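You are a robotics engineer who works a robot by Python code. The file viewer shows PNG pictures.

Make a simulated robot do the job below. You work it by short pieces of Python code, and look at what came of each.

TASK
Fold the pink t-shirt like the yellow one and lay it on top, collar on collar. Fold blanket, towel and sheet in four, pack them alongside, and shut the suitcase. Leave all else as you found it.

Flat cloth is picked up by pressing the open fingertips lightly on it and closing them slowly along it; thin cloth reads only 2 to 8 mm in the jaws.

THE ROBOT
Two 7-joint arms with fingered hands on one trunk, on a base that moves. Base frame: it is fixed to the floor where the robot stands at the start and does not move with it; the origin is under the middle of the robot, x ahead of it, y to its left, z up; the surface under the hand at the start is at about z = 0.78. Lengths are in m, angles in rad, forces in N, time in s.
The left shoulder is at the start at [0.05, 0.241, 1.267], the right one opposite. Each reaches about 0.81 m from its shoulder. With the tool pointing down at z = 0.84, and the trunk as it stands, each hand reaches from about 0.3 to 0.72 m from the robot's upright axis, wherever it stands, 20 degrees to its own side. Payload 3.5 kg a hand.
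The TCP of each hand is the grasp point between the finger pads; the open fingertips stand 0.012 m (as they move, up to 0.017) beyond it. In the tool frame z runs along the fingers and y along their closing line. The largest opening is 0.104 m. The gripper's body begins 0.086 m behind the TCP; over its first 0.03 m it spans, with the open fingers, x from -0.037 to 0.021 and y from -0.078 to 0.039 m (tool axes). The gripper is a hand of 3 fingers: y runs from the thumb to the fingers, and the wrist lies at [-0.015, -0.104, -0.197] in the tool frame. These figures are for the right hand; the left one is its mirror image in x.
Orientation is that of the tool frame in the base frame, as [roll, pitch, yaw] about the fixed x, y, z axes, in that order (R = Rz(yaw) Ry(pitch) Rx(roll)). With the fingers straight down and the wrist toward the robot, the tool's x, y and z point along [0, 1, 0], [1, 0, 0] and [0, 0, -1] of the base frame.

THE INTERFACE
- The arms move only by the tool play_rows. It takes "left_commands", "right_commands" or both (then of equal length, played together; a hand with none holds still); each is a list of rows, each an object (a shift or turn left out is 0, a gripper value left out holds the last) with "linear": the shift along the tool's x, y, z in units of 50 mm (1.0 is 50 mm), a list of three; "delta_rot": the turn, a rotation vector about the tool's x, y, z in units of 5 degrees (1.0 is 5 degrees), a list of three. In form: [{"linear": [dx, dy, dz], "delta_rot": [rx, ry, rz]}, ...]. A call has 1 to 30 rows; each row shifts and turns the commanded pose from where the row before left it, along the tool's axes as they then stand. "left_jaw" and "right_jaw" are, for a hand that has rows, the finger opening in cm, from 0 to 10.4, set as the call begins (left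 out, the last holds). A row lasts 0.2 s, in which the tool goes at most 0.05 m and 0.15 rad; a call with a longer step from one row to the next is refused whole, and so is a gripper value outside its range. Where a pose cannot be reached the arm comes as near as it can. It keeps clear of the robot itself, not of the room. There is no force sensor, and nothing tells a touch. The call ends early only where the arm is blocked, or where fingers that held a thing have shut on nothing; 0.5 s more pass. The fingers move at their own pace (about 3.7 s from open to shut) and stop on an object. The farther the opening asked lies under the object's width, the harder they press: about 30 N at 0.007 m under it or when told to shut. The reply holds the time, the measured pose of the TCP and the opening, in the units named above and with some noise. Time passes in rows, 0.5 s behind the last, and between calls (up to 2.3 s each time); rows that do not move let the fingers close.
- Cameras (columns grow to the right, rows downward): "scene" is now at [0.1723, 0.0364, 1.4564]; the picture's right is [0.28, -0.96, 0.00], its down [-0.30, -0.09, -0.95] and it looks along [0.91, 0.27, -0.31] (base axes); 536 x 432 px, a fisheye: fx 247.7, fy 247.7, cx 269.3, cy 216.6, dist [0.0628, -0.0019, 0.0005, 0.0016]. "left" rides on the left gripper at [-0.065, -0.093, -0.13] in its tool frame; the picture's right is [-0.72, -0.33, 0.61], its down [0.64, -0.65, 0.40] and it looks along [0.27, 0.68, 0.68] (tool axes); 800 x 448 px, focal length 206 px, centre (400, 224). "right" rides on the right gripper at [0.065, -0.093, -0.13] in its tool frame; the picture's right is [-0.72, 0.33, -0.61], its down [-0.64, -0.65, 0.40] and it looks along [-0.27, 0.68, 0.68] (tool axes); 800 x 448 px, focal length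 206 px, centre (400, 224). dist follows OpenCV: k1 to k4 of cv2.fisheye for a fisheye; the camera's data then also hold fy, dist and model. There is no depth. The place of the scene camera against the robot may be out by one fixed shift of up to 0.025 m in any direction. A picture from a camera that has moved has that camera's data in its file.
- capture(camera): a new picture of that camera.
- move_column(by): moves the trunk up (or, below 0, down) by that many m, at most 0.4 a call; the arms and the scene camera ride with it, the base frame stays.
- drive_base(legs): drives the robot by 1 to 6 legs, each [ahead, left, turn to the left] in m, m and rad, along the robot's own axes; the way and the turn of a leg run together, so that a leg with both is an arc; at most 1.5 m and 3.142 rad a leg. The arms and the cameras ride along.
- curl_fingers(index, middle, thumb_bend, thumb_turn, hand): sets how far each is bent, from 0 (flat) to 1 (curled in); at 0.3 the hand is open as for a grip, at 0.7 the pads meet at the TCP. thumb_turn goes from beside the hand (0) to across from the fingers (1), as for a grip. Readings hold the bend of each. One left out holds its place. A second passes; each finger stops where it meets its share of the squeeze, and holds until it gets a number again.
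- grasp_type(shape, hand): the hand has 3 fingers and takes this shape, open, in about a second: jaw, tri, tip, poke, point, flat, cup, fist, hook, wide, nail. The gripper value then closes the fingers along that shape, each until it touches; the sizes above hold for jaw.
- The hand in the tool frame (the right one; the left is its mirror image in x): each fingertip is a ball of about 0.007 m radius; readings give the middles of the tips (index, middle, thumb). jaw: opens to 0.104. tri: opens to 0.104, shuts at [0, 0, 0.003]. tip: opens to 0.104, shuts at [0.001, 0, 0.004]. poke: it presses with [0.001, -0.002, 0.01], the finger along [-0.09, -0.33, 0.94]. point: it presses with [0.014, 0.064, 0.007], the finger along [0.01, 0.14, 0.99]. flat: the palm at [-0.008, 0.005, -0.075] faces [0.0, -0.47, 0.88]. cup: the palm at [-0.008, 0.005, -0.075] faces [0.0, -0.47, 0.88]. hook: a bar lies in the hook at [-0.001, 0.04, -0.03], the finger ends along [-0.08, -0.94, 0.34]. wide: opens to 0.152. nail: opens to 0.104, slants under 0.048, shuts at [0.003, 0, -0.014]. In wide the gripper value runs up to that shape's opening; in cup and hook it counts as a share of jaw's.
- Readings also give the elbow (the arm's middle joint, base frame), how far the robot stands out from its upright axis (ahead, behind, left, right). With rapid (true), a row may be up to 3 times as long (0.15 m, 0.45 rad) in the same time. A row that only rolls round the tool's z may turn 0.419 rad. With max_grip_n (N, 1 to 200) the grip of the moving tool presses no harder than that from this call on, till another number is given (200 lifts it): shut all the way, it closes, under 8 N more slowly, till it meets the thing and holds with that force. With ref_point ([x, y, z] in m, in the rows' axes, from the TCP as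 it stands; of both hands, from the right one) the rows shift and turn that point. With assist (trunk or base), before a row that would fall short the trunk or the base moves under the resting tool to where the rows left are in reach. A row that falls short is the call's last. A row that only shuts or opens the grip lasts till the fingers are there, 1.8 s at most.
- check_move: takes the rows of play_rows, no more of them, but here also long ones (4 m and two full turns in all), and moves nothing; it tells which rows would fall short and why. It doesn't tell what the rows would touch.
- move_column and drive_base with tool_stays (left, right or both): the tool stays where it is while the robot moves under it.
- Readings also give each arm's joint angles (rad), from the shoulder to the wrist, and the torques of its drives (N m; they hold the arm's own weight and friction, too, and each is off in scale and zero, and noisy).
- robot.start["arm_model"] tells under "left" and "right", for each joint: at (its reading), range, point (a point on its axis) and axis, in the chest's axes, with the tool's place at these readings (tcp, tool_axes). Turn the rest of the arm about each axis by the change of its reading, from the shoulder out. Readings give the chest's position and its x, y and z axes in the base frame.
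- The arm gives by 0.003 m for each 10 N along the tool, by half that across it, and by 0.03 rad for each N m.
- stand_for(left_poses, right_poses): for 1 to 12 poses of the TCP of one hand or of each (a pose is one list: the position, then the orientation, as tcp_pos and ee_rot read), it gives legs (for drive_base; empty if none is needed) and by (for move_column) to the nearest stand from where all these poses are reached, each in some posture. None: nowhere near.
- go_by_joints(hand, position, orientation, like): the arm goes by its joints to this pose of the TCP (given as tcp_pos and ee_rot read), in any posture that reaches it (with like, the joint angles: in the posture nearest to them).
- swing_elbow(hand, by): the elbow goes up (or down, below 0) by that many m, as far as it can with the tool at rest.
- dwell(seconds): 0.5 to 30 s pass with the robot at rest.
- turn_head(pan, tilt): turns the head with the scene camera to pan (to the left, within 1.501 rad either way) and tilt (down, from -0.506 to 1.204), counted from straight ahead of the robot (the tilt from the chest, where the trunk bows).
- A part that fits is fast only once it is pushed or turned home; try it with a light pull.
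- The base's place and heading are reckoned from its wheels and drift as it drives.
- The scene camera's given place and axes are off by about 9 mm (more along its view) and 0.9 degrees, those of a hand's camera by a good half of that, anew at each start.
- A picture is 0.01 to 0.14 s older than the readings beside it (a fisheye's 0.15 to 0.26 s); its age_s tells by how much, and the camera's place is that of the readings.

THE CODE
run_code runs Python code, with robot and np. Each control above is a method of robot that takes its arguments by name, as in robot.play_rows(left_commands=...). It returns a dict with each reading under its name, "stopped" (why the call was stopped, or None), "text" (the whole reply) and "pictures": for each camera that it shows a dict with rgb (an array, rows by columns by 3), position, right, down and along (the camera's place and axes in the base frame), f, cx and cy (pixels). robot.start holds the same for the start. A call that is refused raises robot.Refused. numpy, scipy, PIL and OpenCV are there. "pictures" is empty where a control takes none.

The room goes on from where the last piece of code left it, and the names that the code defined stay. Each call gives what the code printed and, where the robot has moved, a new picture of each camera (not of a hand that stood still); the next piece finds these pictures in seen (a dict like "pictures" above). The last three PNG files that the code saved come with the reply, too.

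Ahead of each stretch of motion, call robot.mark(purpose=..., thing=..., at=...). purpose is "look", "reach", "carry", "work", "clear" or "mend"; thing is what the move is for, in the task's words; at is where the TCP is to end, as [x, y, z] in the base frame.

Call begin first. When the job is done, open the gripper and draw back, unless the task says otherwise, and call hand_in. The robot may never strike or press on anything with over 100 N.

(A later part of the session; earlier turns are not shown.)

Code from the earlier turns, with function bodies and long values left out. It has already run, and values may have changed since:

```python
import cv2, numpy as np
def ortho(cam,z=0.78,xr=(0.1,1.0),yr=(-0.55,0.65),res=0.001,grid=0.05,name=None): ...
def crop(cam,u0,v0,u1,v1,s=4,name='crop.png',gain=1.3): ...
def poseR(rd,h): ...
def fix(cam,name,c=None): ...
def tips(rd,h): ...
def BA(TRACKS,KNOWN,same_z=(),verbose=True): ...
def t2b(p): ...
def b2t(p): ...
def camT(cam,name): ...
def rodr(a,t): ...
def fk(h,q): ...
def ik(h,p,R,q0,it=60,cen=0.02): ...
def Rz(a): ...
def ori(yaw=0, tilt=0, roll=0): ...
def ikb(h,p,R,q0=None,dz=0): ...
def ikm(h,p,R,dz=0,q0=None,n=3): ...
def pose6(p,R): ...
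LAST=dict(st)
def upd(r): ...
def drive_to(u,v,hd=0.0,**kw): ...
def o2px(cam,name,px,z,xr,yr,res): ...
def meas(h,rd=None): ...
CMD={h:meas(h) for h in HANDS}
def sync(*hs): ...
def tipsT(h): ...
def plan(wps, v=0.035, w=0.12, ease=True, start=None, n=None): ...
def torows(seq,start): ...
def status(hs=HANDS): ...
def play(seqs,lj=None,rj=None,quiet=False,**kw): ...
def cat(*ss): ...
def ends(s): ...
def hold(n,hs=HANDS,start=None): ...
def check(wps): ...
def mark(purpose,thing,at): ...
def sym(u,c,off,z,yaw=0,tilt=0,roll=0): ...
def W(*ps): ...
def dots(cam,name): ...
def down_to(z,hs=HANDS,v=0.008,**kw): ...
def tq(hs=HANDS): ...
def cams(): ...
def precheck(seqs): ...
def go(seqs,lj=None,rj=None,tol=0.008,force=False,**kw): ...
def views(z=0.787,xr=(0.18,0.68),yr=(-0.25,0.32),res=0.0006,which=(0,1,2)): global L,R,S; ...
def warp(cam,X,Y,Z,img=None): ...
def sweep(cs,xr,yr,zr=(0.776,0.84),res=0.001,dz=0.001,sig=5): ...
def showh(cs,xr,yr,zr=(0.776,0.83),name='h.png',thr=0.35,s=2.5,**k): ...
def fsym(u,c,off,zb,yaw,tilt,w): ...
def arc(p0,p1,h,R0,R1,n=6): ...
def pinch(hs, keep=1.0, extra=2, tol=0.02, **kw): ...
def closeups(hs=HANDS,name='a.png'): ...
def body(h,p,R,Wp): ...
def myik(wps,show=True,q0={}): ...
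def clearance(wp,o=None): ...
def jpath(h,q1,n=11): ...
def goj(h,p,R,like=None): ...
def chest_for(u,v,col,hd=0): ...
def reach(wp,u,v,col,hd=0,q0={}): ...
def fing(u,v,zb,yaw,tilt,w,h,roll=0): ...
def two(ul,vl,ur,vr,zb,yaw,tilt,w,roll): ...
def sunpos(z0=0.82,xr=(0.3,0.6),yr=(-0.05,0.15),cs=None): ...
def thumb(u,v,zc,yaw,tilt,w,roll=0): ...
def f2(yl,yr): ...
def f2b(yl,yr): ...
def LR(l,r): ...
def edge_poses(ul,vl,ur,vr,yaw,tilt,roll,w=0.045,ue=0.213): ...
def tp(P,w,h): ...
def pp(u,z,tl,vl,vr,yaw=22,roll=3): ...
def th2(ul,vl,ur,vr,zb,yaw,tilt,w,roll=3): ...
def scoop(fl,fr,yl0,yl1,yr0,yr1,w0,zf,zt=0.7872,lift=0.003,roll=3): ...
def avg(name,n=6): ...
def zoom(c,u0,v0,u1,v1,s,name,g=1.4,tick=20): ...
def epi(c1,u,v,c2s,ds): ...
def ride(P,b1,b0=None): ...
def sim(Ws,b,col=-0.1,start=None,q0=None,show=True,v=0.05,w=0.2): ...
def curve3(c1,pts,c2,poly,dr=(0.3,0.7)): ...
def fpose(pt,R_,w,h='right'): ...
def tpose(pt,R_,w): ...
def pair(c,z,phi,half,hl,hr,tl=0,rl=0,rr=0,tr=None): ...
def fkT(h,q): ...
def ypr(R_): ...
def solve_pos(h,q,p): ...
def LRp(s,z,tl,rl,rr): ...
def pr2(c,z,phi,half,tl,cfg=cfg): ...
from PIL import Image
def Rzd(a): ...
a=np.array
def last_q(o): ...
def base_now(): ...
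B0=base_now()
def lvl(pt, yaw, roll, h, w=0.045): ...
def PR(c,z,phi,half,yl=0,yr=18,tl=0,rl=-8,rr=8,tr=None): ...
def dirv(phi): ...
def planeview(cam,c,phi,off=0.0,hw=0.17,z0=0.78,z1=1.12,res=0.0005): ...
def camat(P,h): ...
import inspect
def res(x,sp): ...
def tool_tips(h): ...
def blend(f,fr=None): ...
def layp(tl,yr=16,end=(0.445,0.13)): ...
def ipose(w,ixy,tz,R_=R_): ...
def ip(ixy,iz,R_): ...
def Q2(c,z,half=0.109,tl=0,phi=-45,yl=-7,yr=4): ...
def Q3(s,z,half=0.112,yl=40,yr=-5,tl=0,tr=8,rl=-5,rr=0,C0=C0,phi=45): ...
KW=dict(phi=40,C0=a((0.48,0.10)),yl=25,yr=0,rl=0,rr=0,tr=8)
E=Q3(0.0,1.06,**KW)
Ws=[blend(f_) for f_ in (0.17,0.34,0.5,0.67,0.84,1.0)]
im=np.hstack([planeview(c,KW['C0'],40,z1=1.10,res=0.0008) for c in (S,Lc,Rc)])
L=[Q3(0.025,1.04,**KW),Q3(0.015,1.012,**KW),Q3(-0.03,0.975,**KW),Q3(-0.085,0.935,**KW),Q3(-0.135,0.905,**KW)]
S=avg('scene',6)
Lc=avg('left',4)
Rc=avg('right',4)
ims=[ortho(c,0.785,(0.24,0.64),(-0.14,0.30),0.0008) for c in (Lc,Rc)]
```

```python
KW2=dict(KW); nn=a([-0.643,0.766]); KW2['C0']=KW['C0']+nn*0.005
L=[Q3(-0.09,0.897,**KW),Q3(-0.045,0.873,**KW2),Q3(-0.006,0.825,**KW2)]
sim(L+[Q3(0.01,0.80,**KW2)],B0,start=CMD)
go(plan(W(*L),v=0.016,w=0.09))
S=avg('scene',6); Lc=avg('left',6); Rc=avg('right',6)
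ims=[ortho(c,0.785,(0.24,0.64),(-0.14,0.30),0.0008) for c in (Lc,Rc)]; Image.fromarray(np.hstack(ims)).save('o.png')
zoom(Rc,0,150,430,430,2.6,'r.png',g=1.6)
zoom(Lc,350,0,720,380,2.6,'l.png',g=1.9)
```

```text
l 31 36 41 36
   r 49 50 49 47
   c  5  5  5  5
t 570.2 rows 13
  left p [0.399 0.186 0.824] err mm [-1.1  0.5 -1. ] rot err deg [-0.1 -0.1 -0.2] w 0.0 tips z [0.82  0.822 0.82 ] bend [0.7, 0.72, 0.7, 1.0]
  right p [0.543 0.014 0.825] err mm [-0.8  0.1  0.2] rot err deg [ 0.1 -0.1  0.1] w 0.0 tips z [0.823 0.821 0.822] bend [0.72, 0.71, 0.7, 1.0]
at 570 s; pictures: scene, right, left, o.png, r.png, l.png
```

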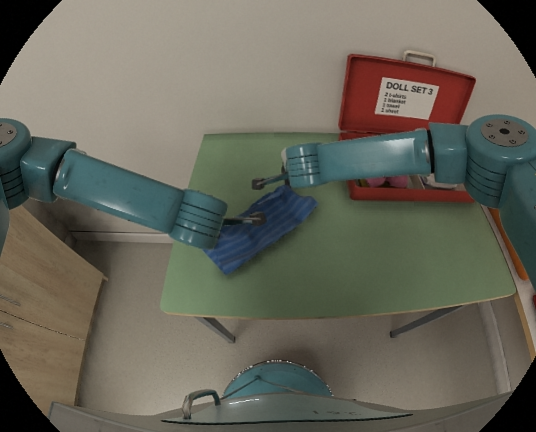

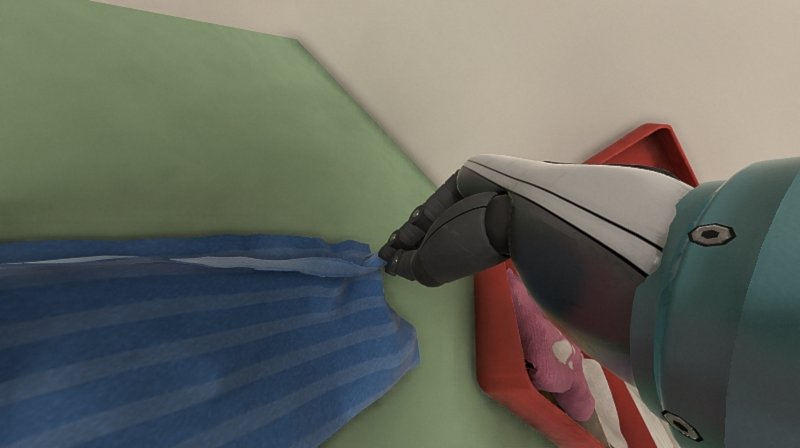

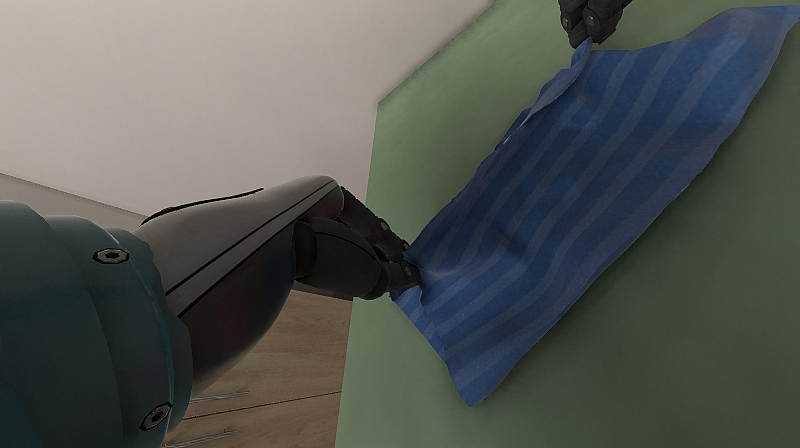

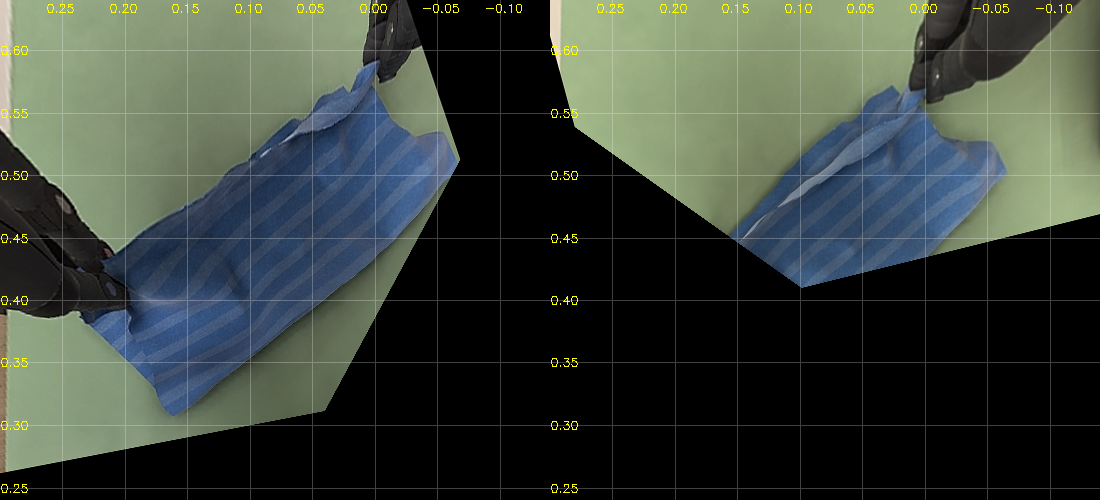

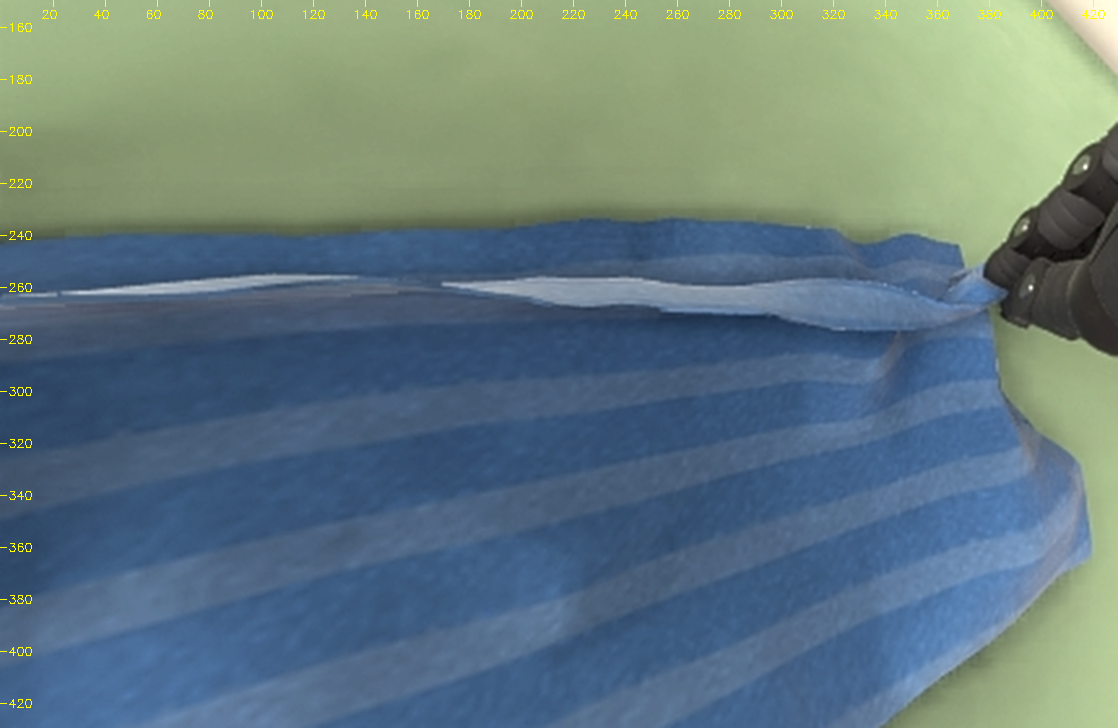

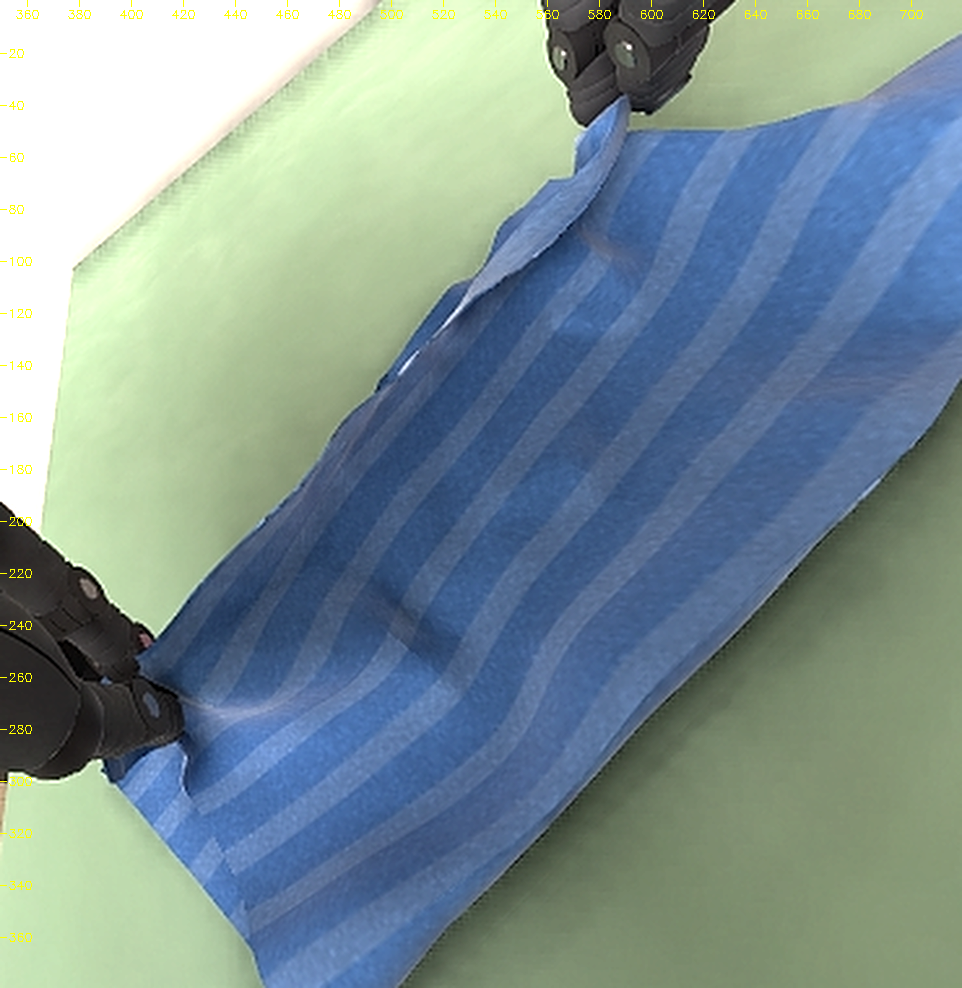

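```python
KW3=dict(KW2); KW3['C0']=KW['C0']+nn*0.007; KW3['tr']=2; KW3['tl']=-10
D=Q3(0.011,0.801,**KW3)
f3=a([0.766,0.643,0])
Bz=LR((D['left'][0]+f3*0.026+a([-0.003,0.004,-0.001]),D['left'][1]),(D['right'][0]+a([0.026,0.006,-0.001]),D['right'][1]))
sim([D,Bz],B0,start=CMD)
go(plan(W(Q3(0.005,0.813,**KW3),D),v=0.01,w=0.06))
Lc=avg('left',4); Rc=avg('right',4)
zoom(Rc,150,170,450,400,3.5,'r.png',g=1.6)
zoom(Lc,350,0,720,380,2.6,'l.png',g=1.9)
```

```text
l 42 41
   r 49 39
   c  4  5
t 572.0 rows 7
  left p [0.411 0.199 0.799] err mm [-0.4  0.9 -1.8] rot err deg [ 0.  -0.4 -0.2] w 0.0 tips z [0.795 0.796 0.796] bend [0.7, 0.72, 0.7, 1.0]
  right p [0.555 0.027 0.8  ] err mm [-1.   0.4 -0.6] rot err deg [ 0.  -0.2  0.1] w 0.0 tips z [0.798 0.795 0.798] bend [0.72, 0.71, 0.7, 1.0]
at 572 s; pictures: scene, right, left, r.png, l.png
```

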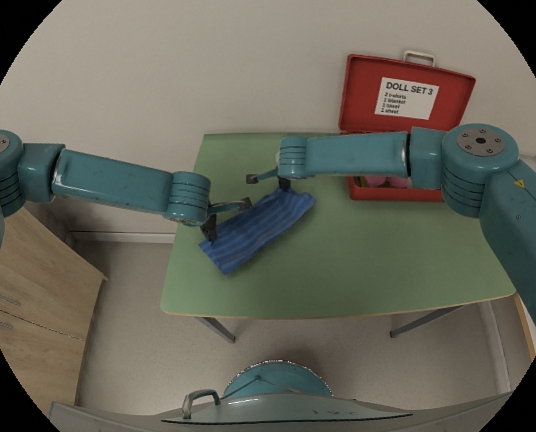

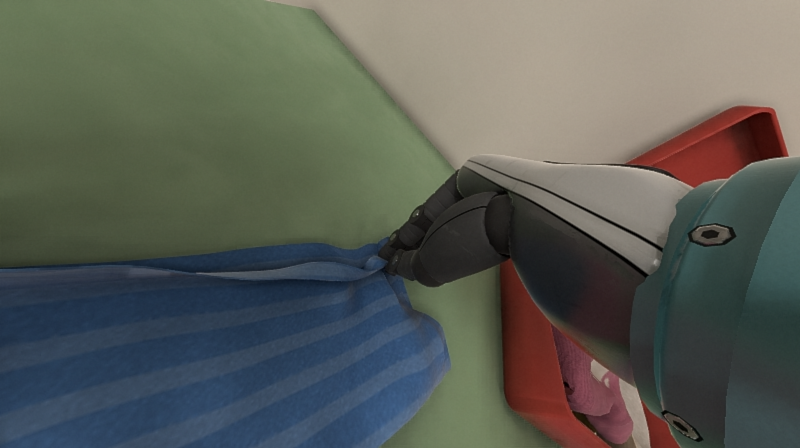

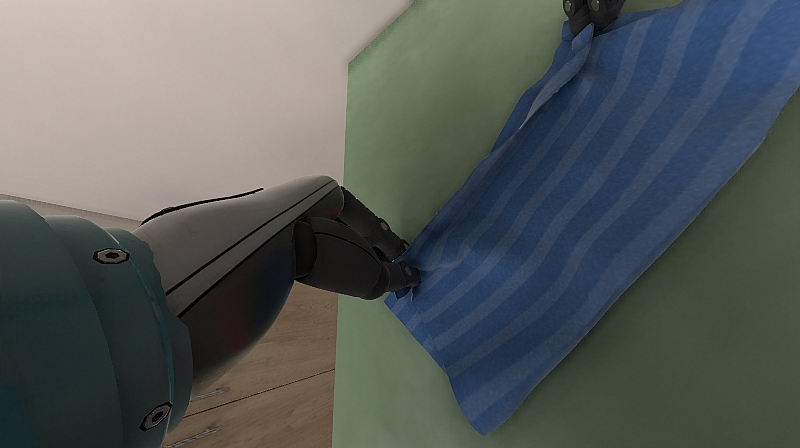

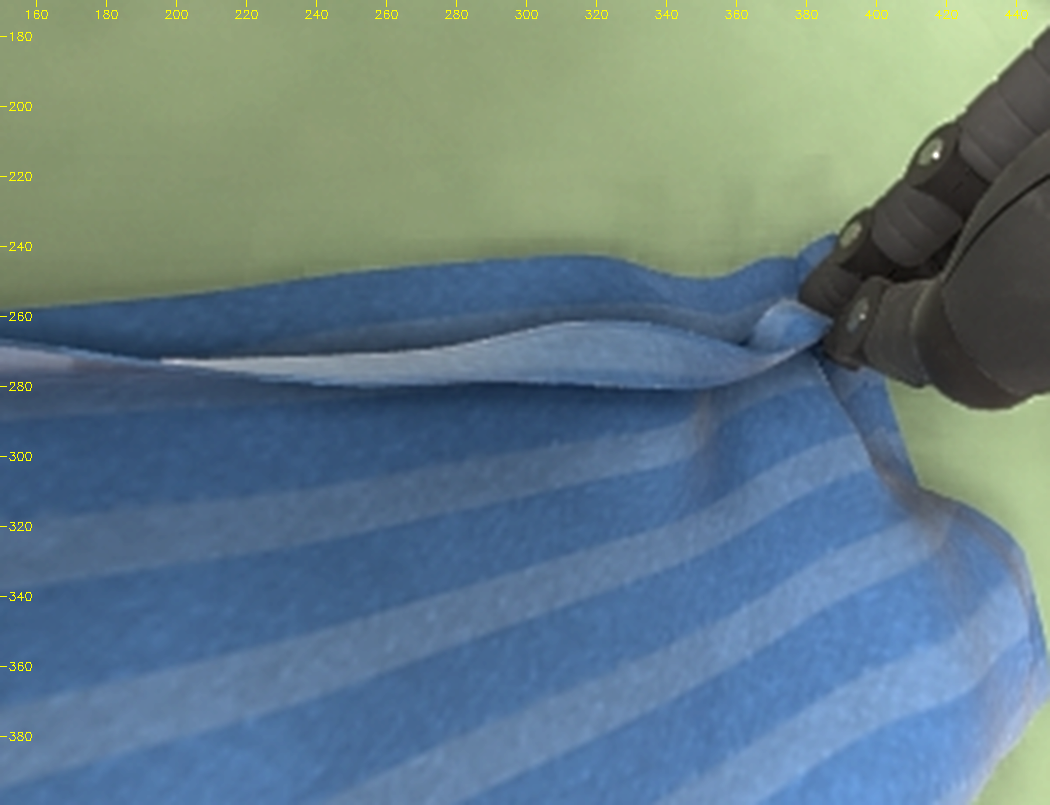

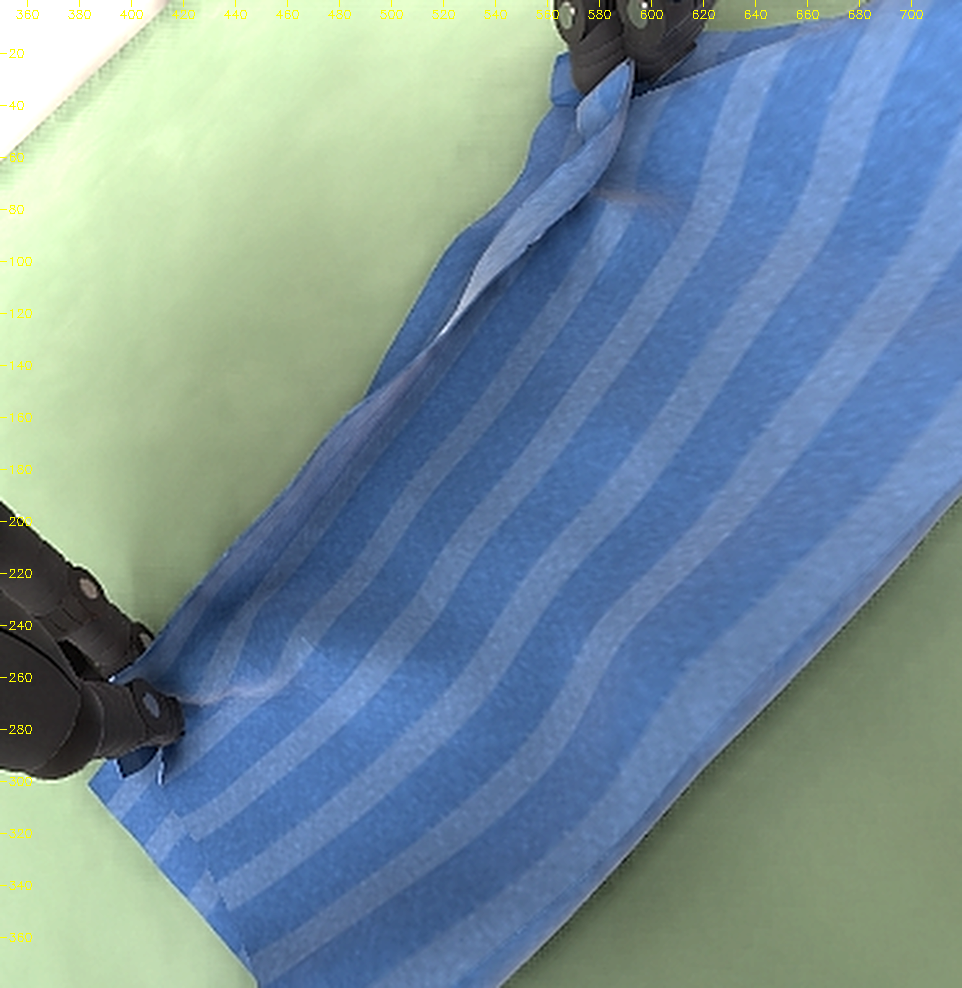

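```python
mark('clear','sheet',Bz['left'][0]+a([0,0,0.06]))
s1=plan(W(Bz),n=6,ease=False)
U=LR((Bz['left'][0]+f3*0.008+a([0,0,0.03]),ori(22,-6,0)),(Bz['right'][0]+a([0.006,0,0.03]),ori(0,4,2)))
U2=LR((a([0.455,0.20,0.885]),ori(-10,2,-4)),(a([0.53,0.0,0.885]),ori(-8,4,8)))
s2=plan(W(U,U2),start=ends(s1),v=0.025)
sim([Bz,U,U2],B0,start=CMD)
go(cat(s1,s2),lj=2.8,rj=2.8)
S=avg('scene',6); Lc=avg('left',6); Rc=avg('right',6)
ims=[ortho(c,0.786,(0.27,0.63),(-0.10,0.27),0.0006) for c in (Lc,Rc)]; Image.fromarray(np.hstack(ims)).save('o.png')
zoom(S,170,150,370,310,5,'s.png')
```

```text
   l 41 40 40 39 38
   r 41 47 53 61 63
   c  6  7  8  9  9
t 575.7 rows 15
  left p [0.454 0.2   0.883] err mm [-1.1  0.3 -1.5] rot err deg [-0.  0. -0.] w 0.0277 tips z [0.88  0.879 0.879] bend [0.59, 0.59, 0.6, 1.0]
  right p [0.529 0.    0.885] err mm [-1.4  0.4  0.5] rot err deg [-0.1  0.   0.4] w 0.0284 tips z [0.884 0.881 0.881] bend [0.59, 0.59, 0.59, 1.0]
at 576 s; pictures: scene, right, left, o.png, s.png
```

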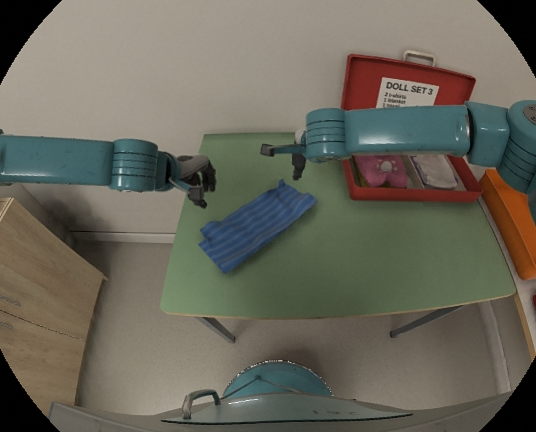

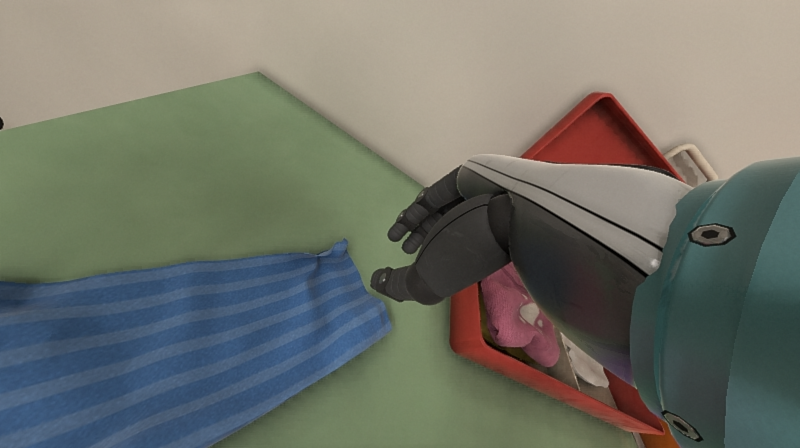

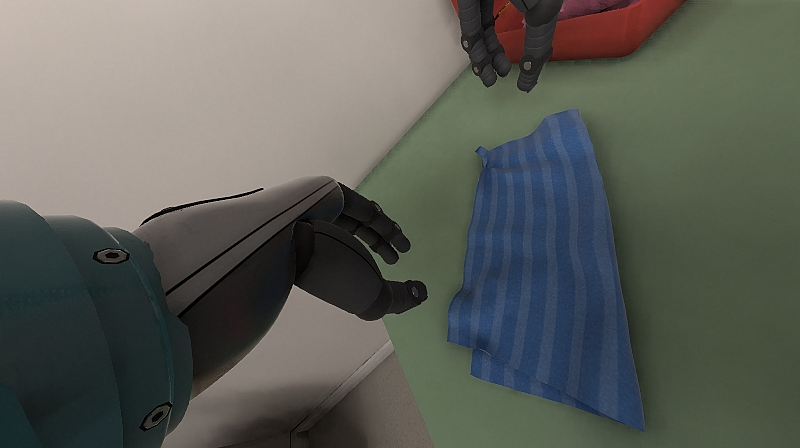

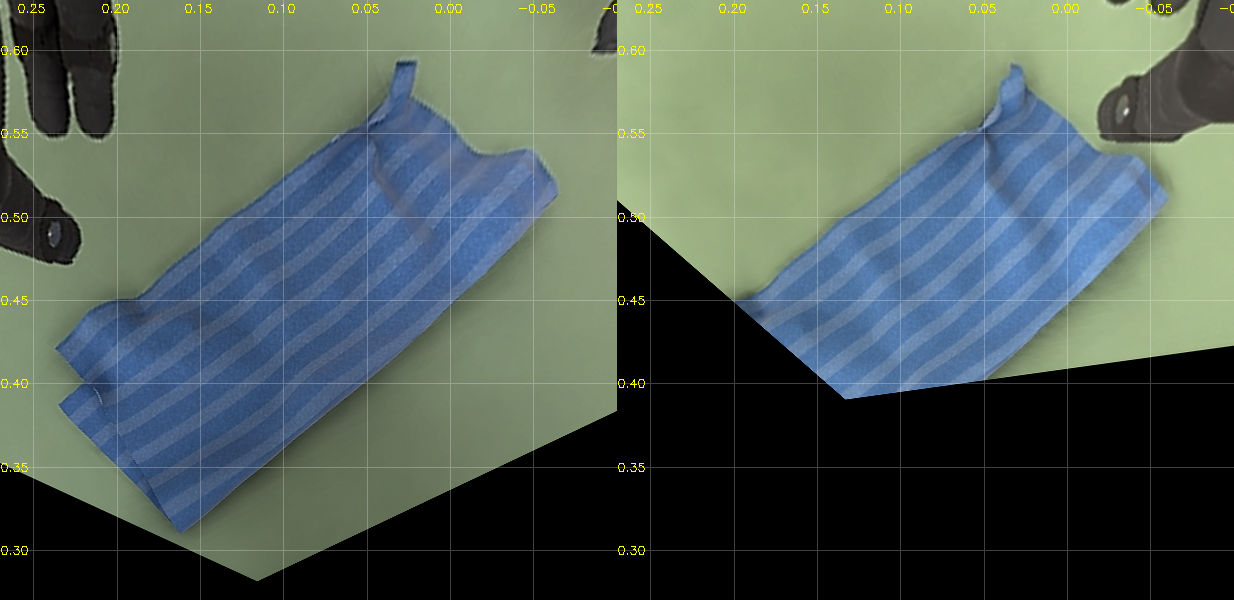

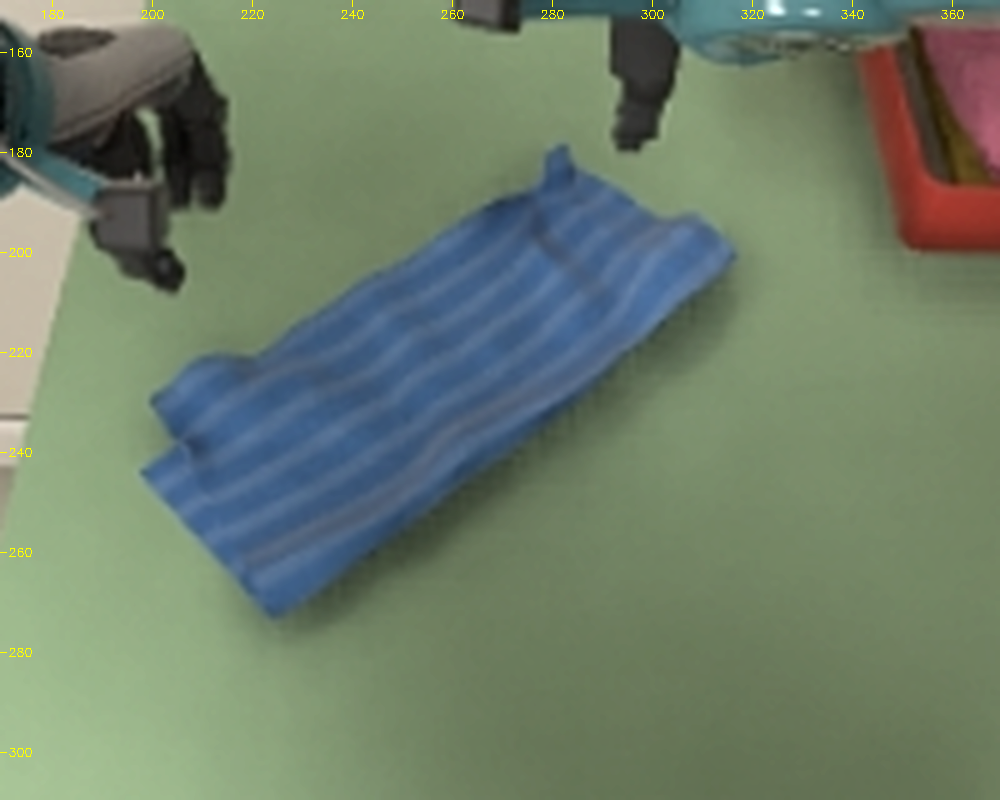

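```python
park=(a([0.36,0.33,0.97]),ori(-5,10,0))
cP=a([0.449,0.090])
for yaw,rl in ((-50,0),(-48,4),(-46,6)):
    th=cP-dirv(yaw)*0.028
    P=lvl((*th,0.788),yaw,rl,'right',0.040); print(yaw,rl,P[0].round(4),tp(P,0.04,'right'))
    o=sim([LR((a([0.42,0.27,0.94]),ori(-8,6,-2)),(a([0.49,0.04,0.88]),ori(-28,2,5))),LR(park,(P[0]+a([0,0,0.035]),P[1])),LR(park,P),LR(park,(P[0]+a([0,0,0.17]),P[1]))],B0,start=CMD)
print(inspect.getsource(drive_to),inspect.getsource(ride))
```

```text
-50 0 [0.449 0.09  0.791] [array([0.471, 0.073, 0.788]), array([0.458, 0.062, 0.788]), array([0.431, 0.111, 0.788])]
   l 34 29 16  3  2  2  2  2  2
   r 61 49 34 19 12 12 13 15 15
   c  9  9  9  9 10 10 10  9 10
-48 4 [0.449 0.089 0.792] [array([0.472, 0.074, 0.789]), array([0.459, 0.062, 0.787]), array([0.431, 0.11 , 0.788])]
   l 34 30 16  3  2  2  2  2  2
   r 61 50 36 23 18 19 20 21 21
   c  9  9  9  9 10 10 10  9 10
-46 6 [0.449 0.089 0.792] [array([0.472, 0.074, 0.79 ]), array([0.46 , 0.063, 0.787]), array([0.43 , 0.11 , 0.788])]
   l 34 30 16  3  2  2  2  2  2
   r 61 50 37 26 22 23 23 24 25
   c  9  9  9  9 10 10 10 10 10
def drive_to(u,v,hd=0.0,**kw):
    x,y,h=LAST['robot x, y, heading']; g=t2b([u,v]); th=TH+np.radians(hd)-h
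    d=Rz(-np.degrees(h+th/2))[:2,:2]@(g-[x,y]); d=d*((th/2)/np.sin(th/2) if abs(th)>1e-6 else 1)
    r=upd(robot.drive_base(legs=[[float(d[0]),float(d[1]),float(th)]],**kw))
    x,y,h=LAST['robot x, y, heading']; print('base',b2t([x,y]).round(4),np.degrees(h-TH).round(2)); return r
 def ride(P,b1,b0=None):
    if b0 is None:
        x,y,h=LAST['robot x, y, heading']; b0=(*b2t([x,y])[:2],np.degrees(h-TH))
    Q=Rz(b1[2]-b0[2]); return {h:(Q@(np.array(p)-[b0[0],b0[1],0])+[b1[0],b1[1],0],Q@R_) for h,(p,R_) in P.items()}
at 576 s; pictures: none, as the robot has not moved
```

```python
th=cP-dirv(-48)*0.028; P=lvl((*th,0.788),-48,3,'right',0.040)
for park in ((a([0.47,0.30,0.96]),ori(-15,12,0)),(a([0.46,0.30,0.97]),ori(-25,15,0)),(a([0.45,0.31,0.98]),ori(-10,25,0))):
    o=sim([LR((a([0.46,0.25,0.93]),ori(-12,8,-2)),(a([0.49,0.04,0.88]),ori(-28,2,5))),LR(park,(P[0]+a([0,0,0.035]),P[1])),LR(park,P),LR(park,(P[0]+a([0,0,0.17]),P[1]))],B0,start=CMD)
```

```text
l 34 34 34 34 34 34 34 34
   r 59 46 29 18 17 18 19 20
   c  8  7  6  6  7  6  5  5
   l 34 34 34 34 34 34 34 34
   r 59 46 29 18 17 18 19 20
   c  8  7  7  6  7  6  6  5
   l 34 34 29 22 22 22 22 22
   r 59 46 29 18 17 18 19 20
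   c  8  7  7  7  8  7  6  6
at 576 s; pictures: none, as the robot has not moved
```

```python
park=(a([0.455,0.315,0.975]),ori(-14,19,0))
Ws=[LR((a([0.46,0.26,0.935]),ori(-12,9,-2)),(a([0.49,0.04,0.875]),ori(-28,2,5))),LR(park,(P[0]+a([0,0,0.03]),P[1]))]
sim(Ws+[LR(park,P)],B0,start=CMD)
mark('reach','sheet',P[0])
go(plan(W(*Ws),v=0.028,w=0.1),rj=4.0)
Rc=avg('right',6); S=avg('scene',4)
im=ortho(Rc,0.787,(0.27,0.63),(-0.10,0.27),0.0005,grid=0.02)
for q in tp(P,0.04,'right'): cv2.circle(im,(int((0.27-q[1])/0.0005),int((0.63-q[0])/0.0005)),6,(255,0,0),2)
Image.fromarray(im).save('o.png')
```

```text
l 34 34 34 33 32
   r 61 49 35 21 17
   c  9  8  8  8  9
t 578.2 rows 10
  left p [0.454 0.315 0.973] err mm [-1.   0.2 -1.8] rot err deg [ 0.  -0.4  0.1] w 0.0277 tips z [0.977 0.976 0.963] bend [0.59, 0.59, 0.6, 1.0]
  right p [0.447 0.09  0.822] err mm [-2.2  0.   0.2] rot err deg [0.1 0.1 0.2] w 0.04 tips z [0.818 0.818 0.818] bend [0.54, 0.55, 0.55, 1.0]
at 578 s; pictures: scene, right, left, o.png
```

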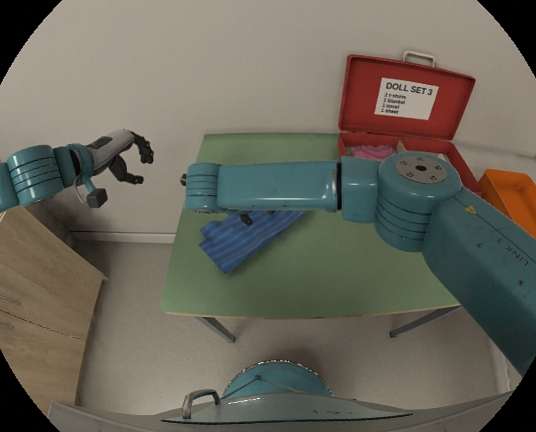

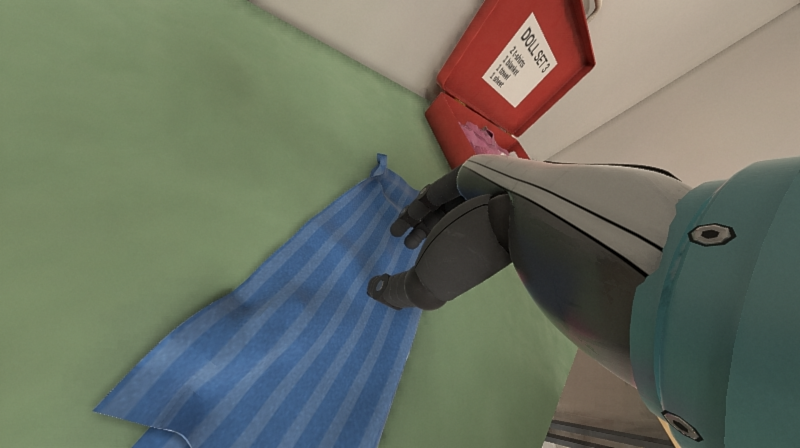

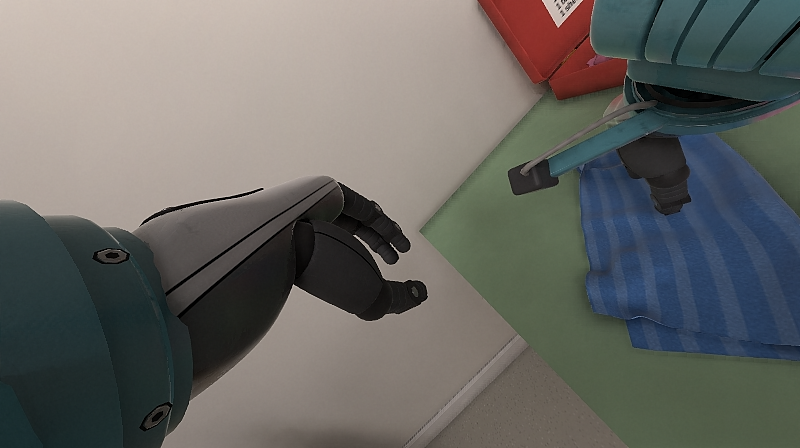

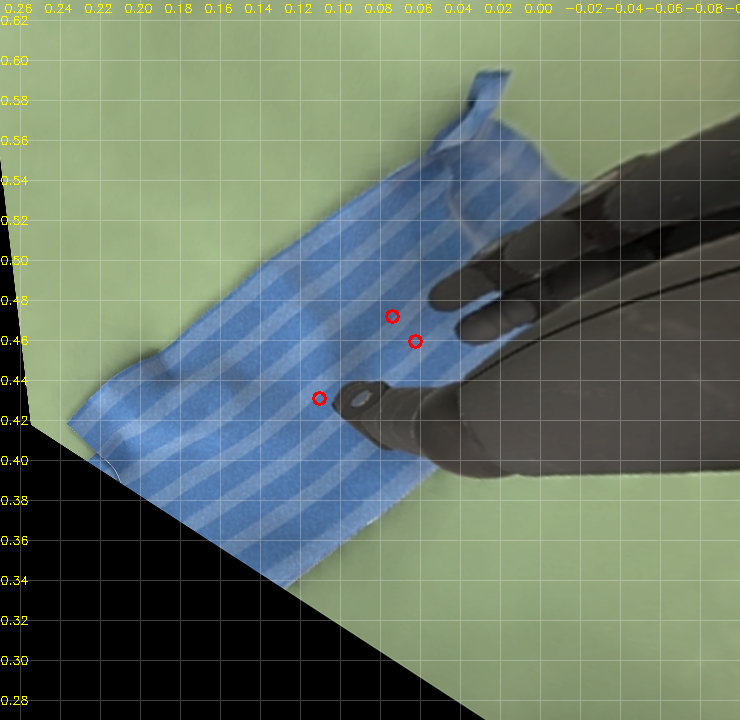

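```python
go(plan({'right':[P]},v=0.012))
print(tipsT('right').round(4))
pinch(('right',),keep=0,max_grip_n=15)
print(LAST['right_fingertips'])
Rc=avg('right',6); Lc=avg('left',6)
zoom(Rc,180,130,480,400,3.5,'r.png',g=1.7)
zoom(Lc,560,110,800,370,4,'l.png',g=1.8)
```

```text
t 579.6 rows 5
  right p [0.448 0.089 0.792] err mm [-1.5 -0.1  0.9] rot err deg [0.1 0.1 0.4] w 0.04 tips z [0.789 0.788 0.789] bend [0.54, 0.55, 0.55, 1.0]
[[0.471 0.074 0.789]
 [0.458 0.062 0.788]
 [0.429 0.111 0.789]]
t 583.4 rows 9
  right p [0.447 0.09  0.793] err mm [-2.   0.1  1.6] rot err deg [0.2 0.  0.4] w 0.0 tips z [0.79  0.789 0.789] bend [0.7, 0.71, 0.7, 1.0]
[[0.0084, 0.0009, 0.0033], [-0.0092, 0.0032, 0.0035], [0.0015, -0.012, 0.0042]]
at 583 s; pictures: scene, right, r.png, l.png
```

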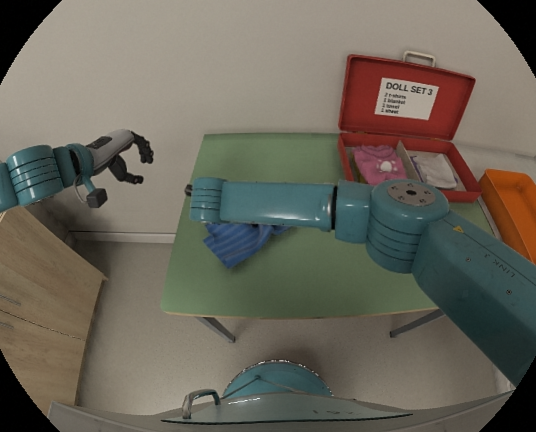

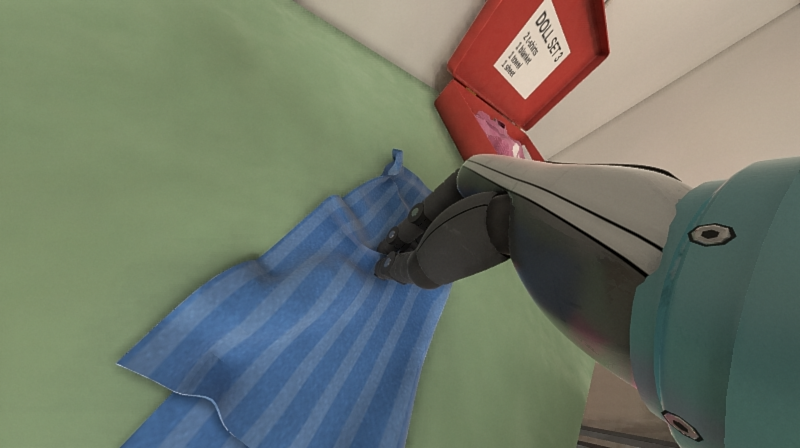

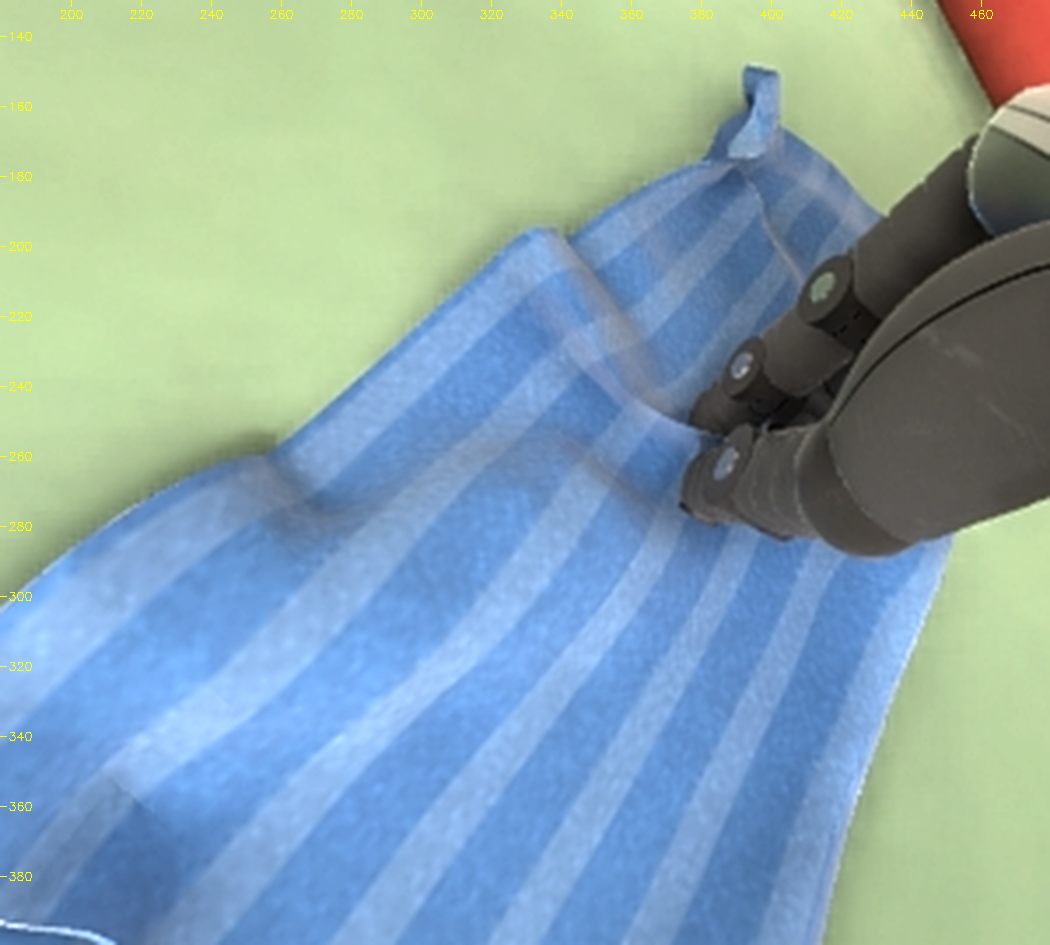

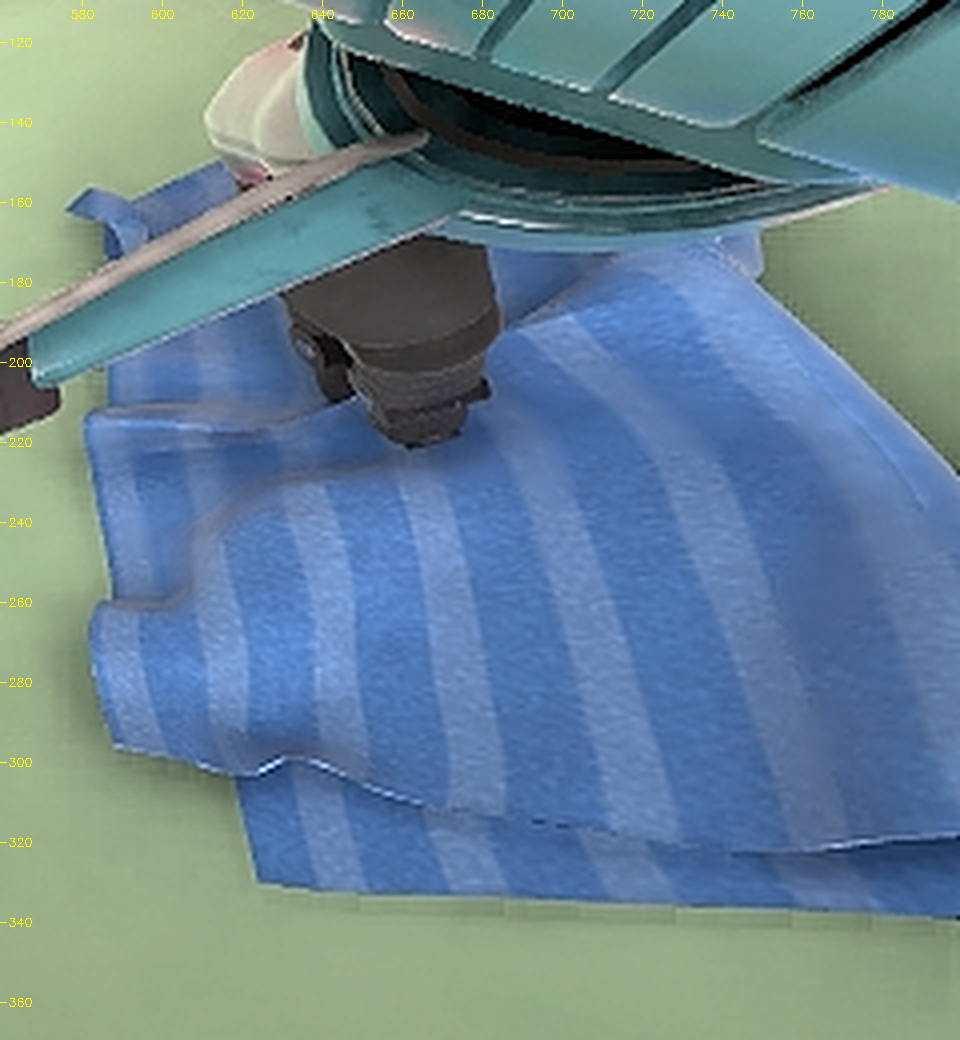

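```python
p,R=CMD['right']
mark('work','sheet',p+a([0,0,0.17]))
go(plan({'right':[(p+a([0,0,0.055]),R)]},v=0.012))
print(LAST['right_fingertips'])
Rc=avg('right',4); Lc=avg('left',4); S=avg('scene',4)
zoom(Rc,180,130,480,400,3.5,'r.png',g=1.7)
zoom(Lc,560,110,800,370,4,'l.png',g=1.8)
zoom(S,180,160,330,290,6,'s.png')
```

```text
t 585.1 rows 7
  right p [0.447 0.09  0.846] err mm [-2.2  0.3 -0.2] rot err deg [0.1 0.1 0.4] w 0.0 tips z [0.844 0.843 0.842] bend [0.7, 0.71, 0.7, 1.0]
[[0.0084, 0.0009, 0.0033], [-0.0092, 0.0032, 0.0035], [0.0015, -0.012, 0.0042]]
at 585 s; pictures: scene, right, r.png, l.png, s.png
```

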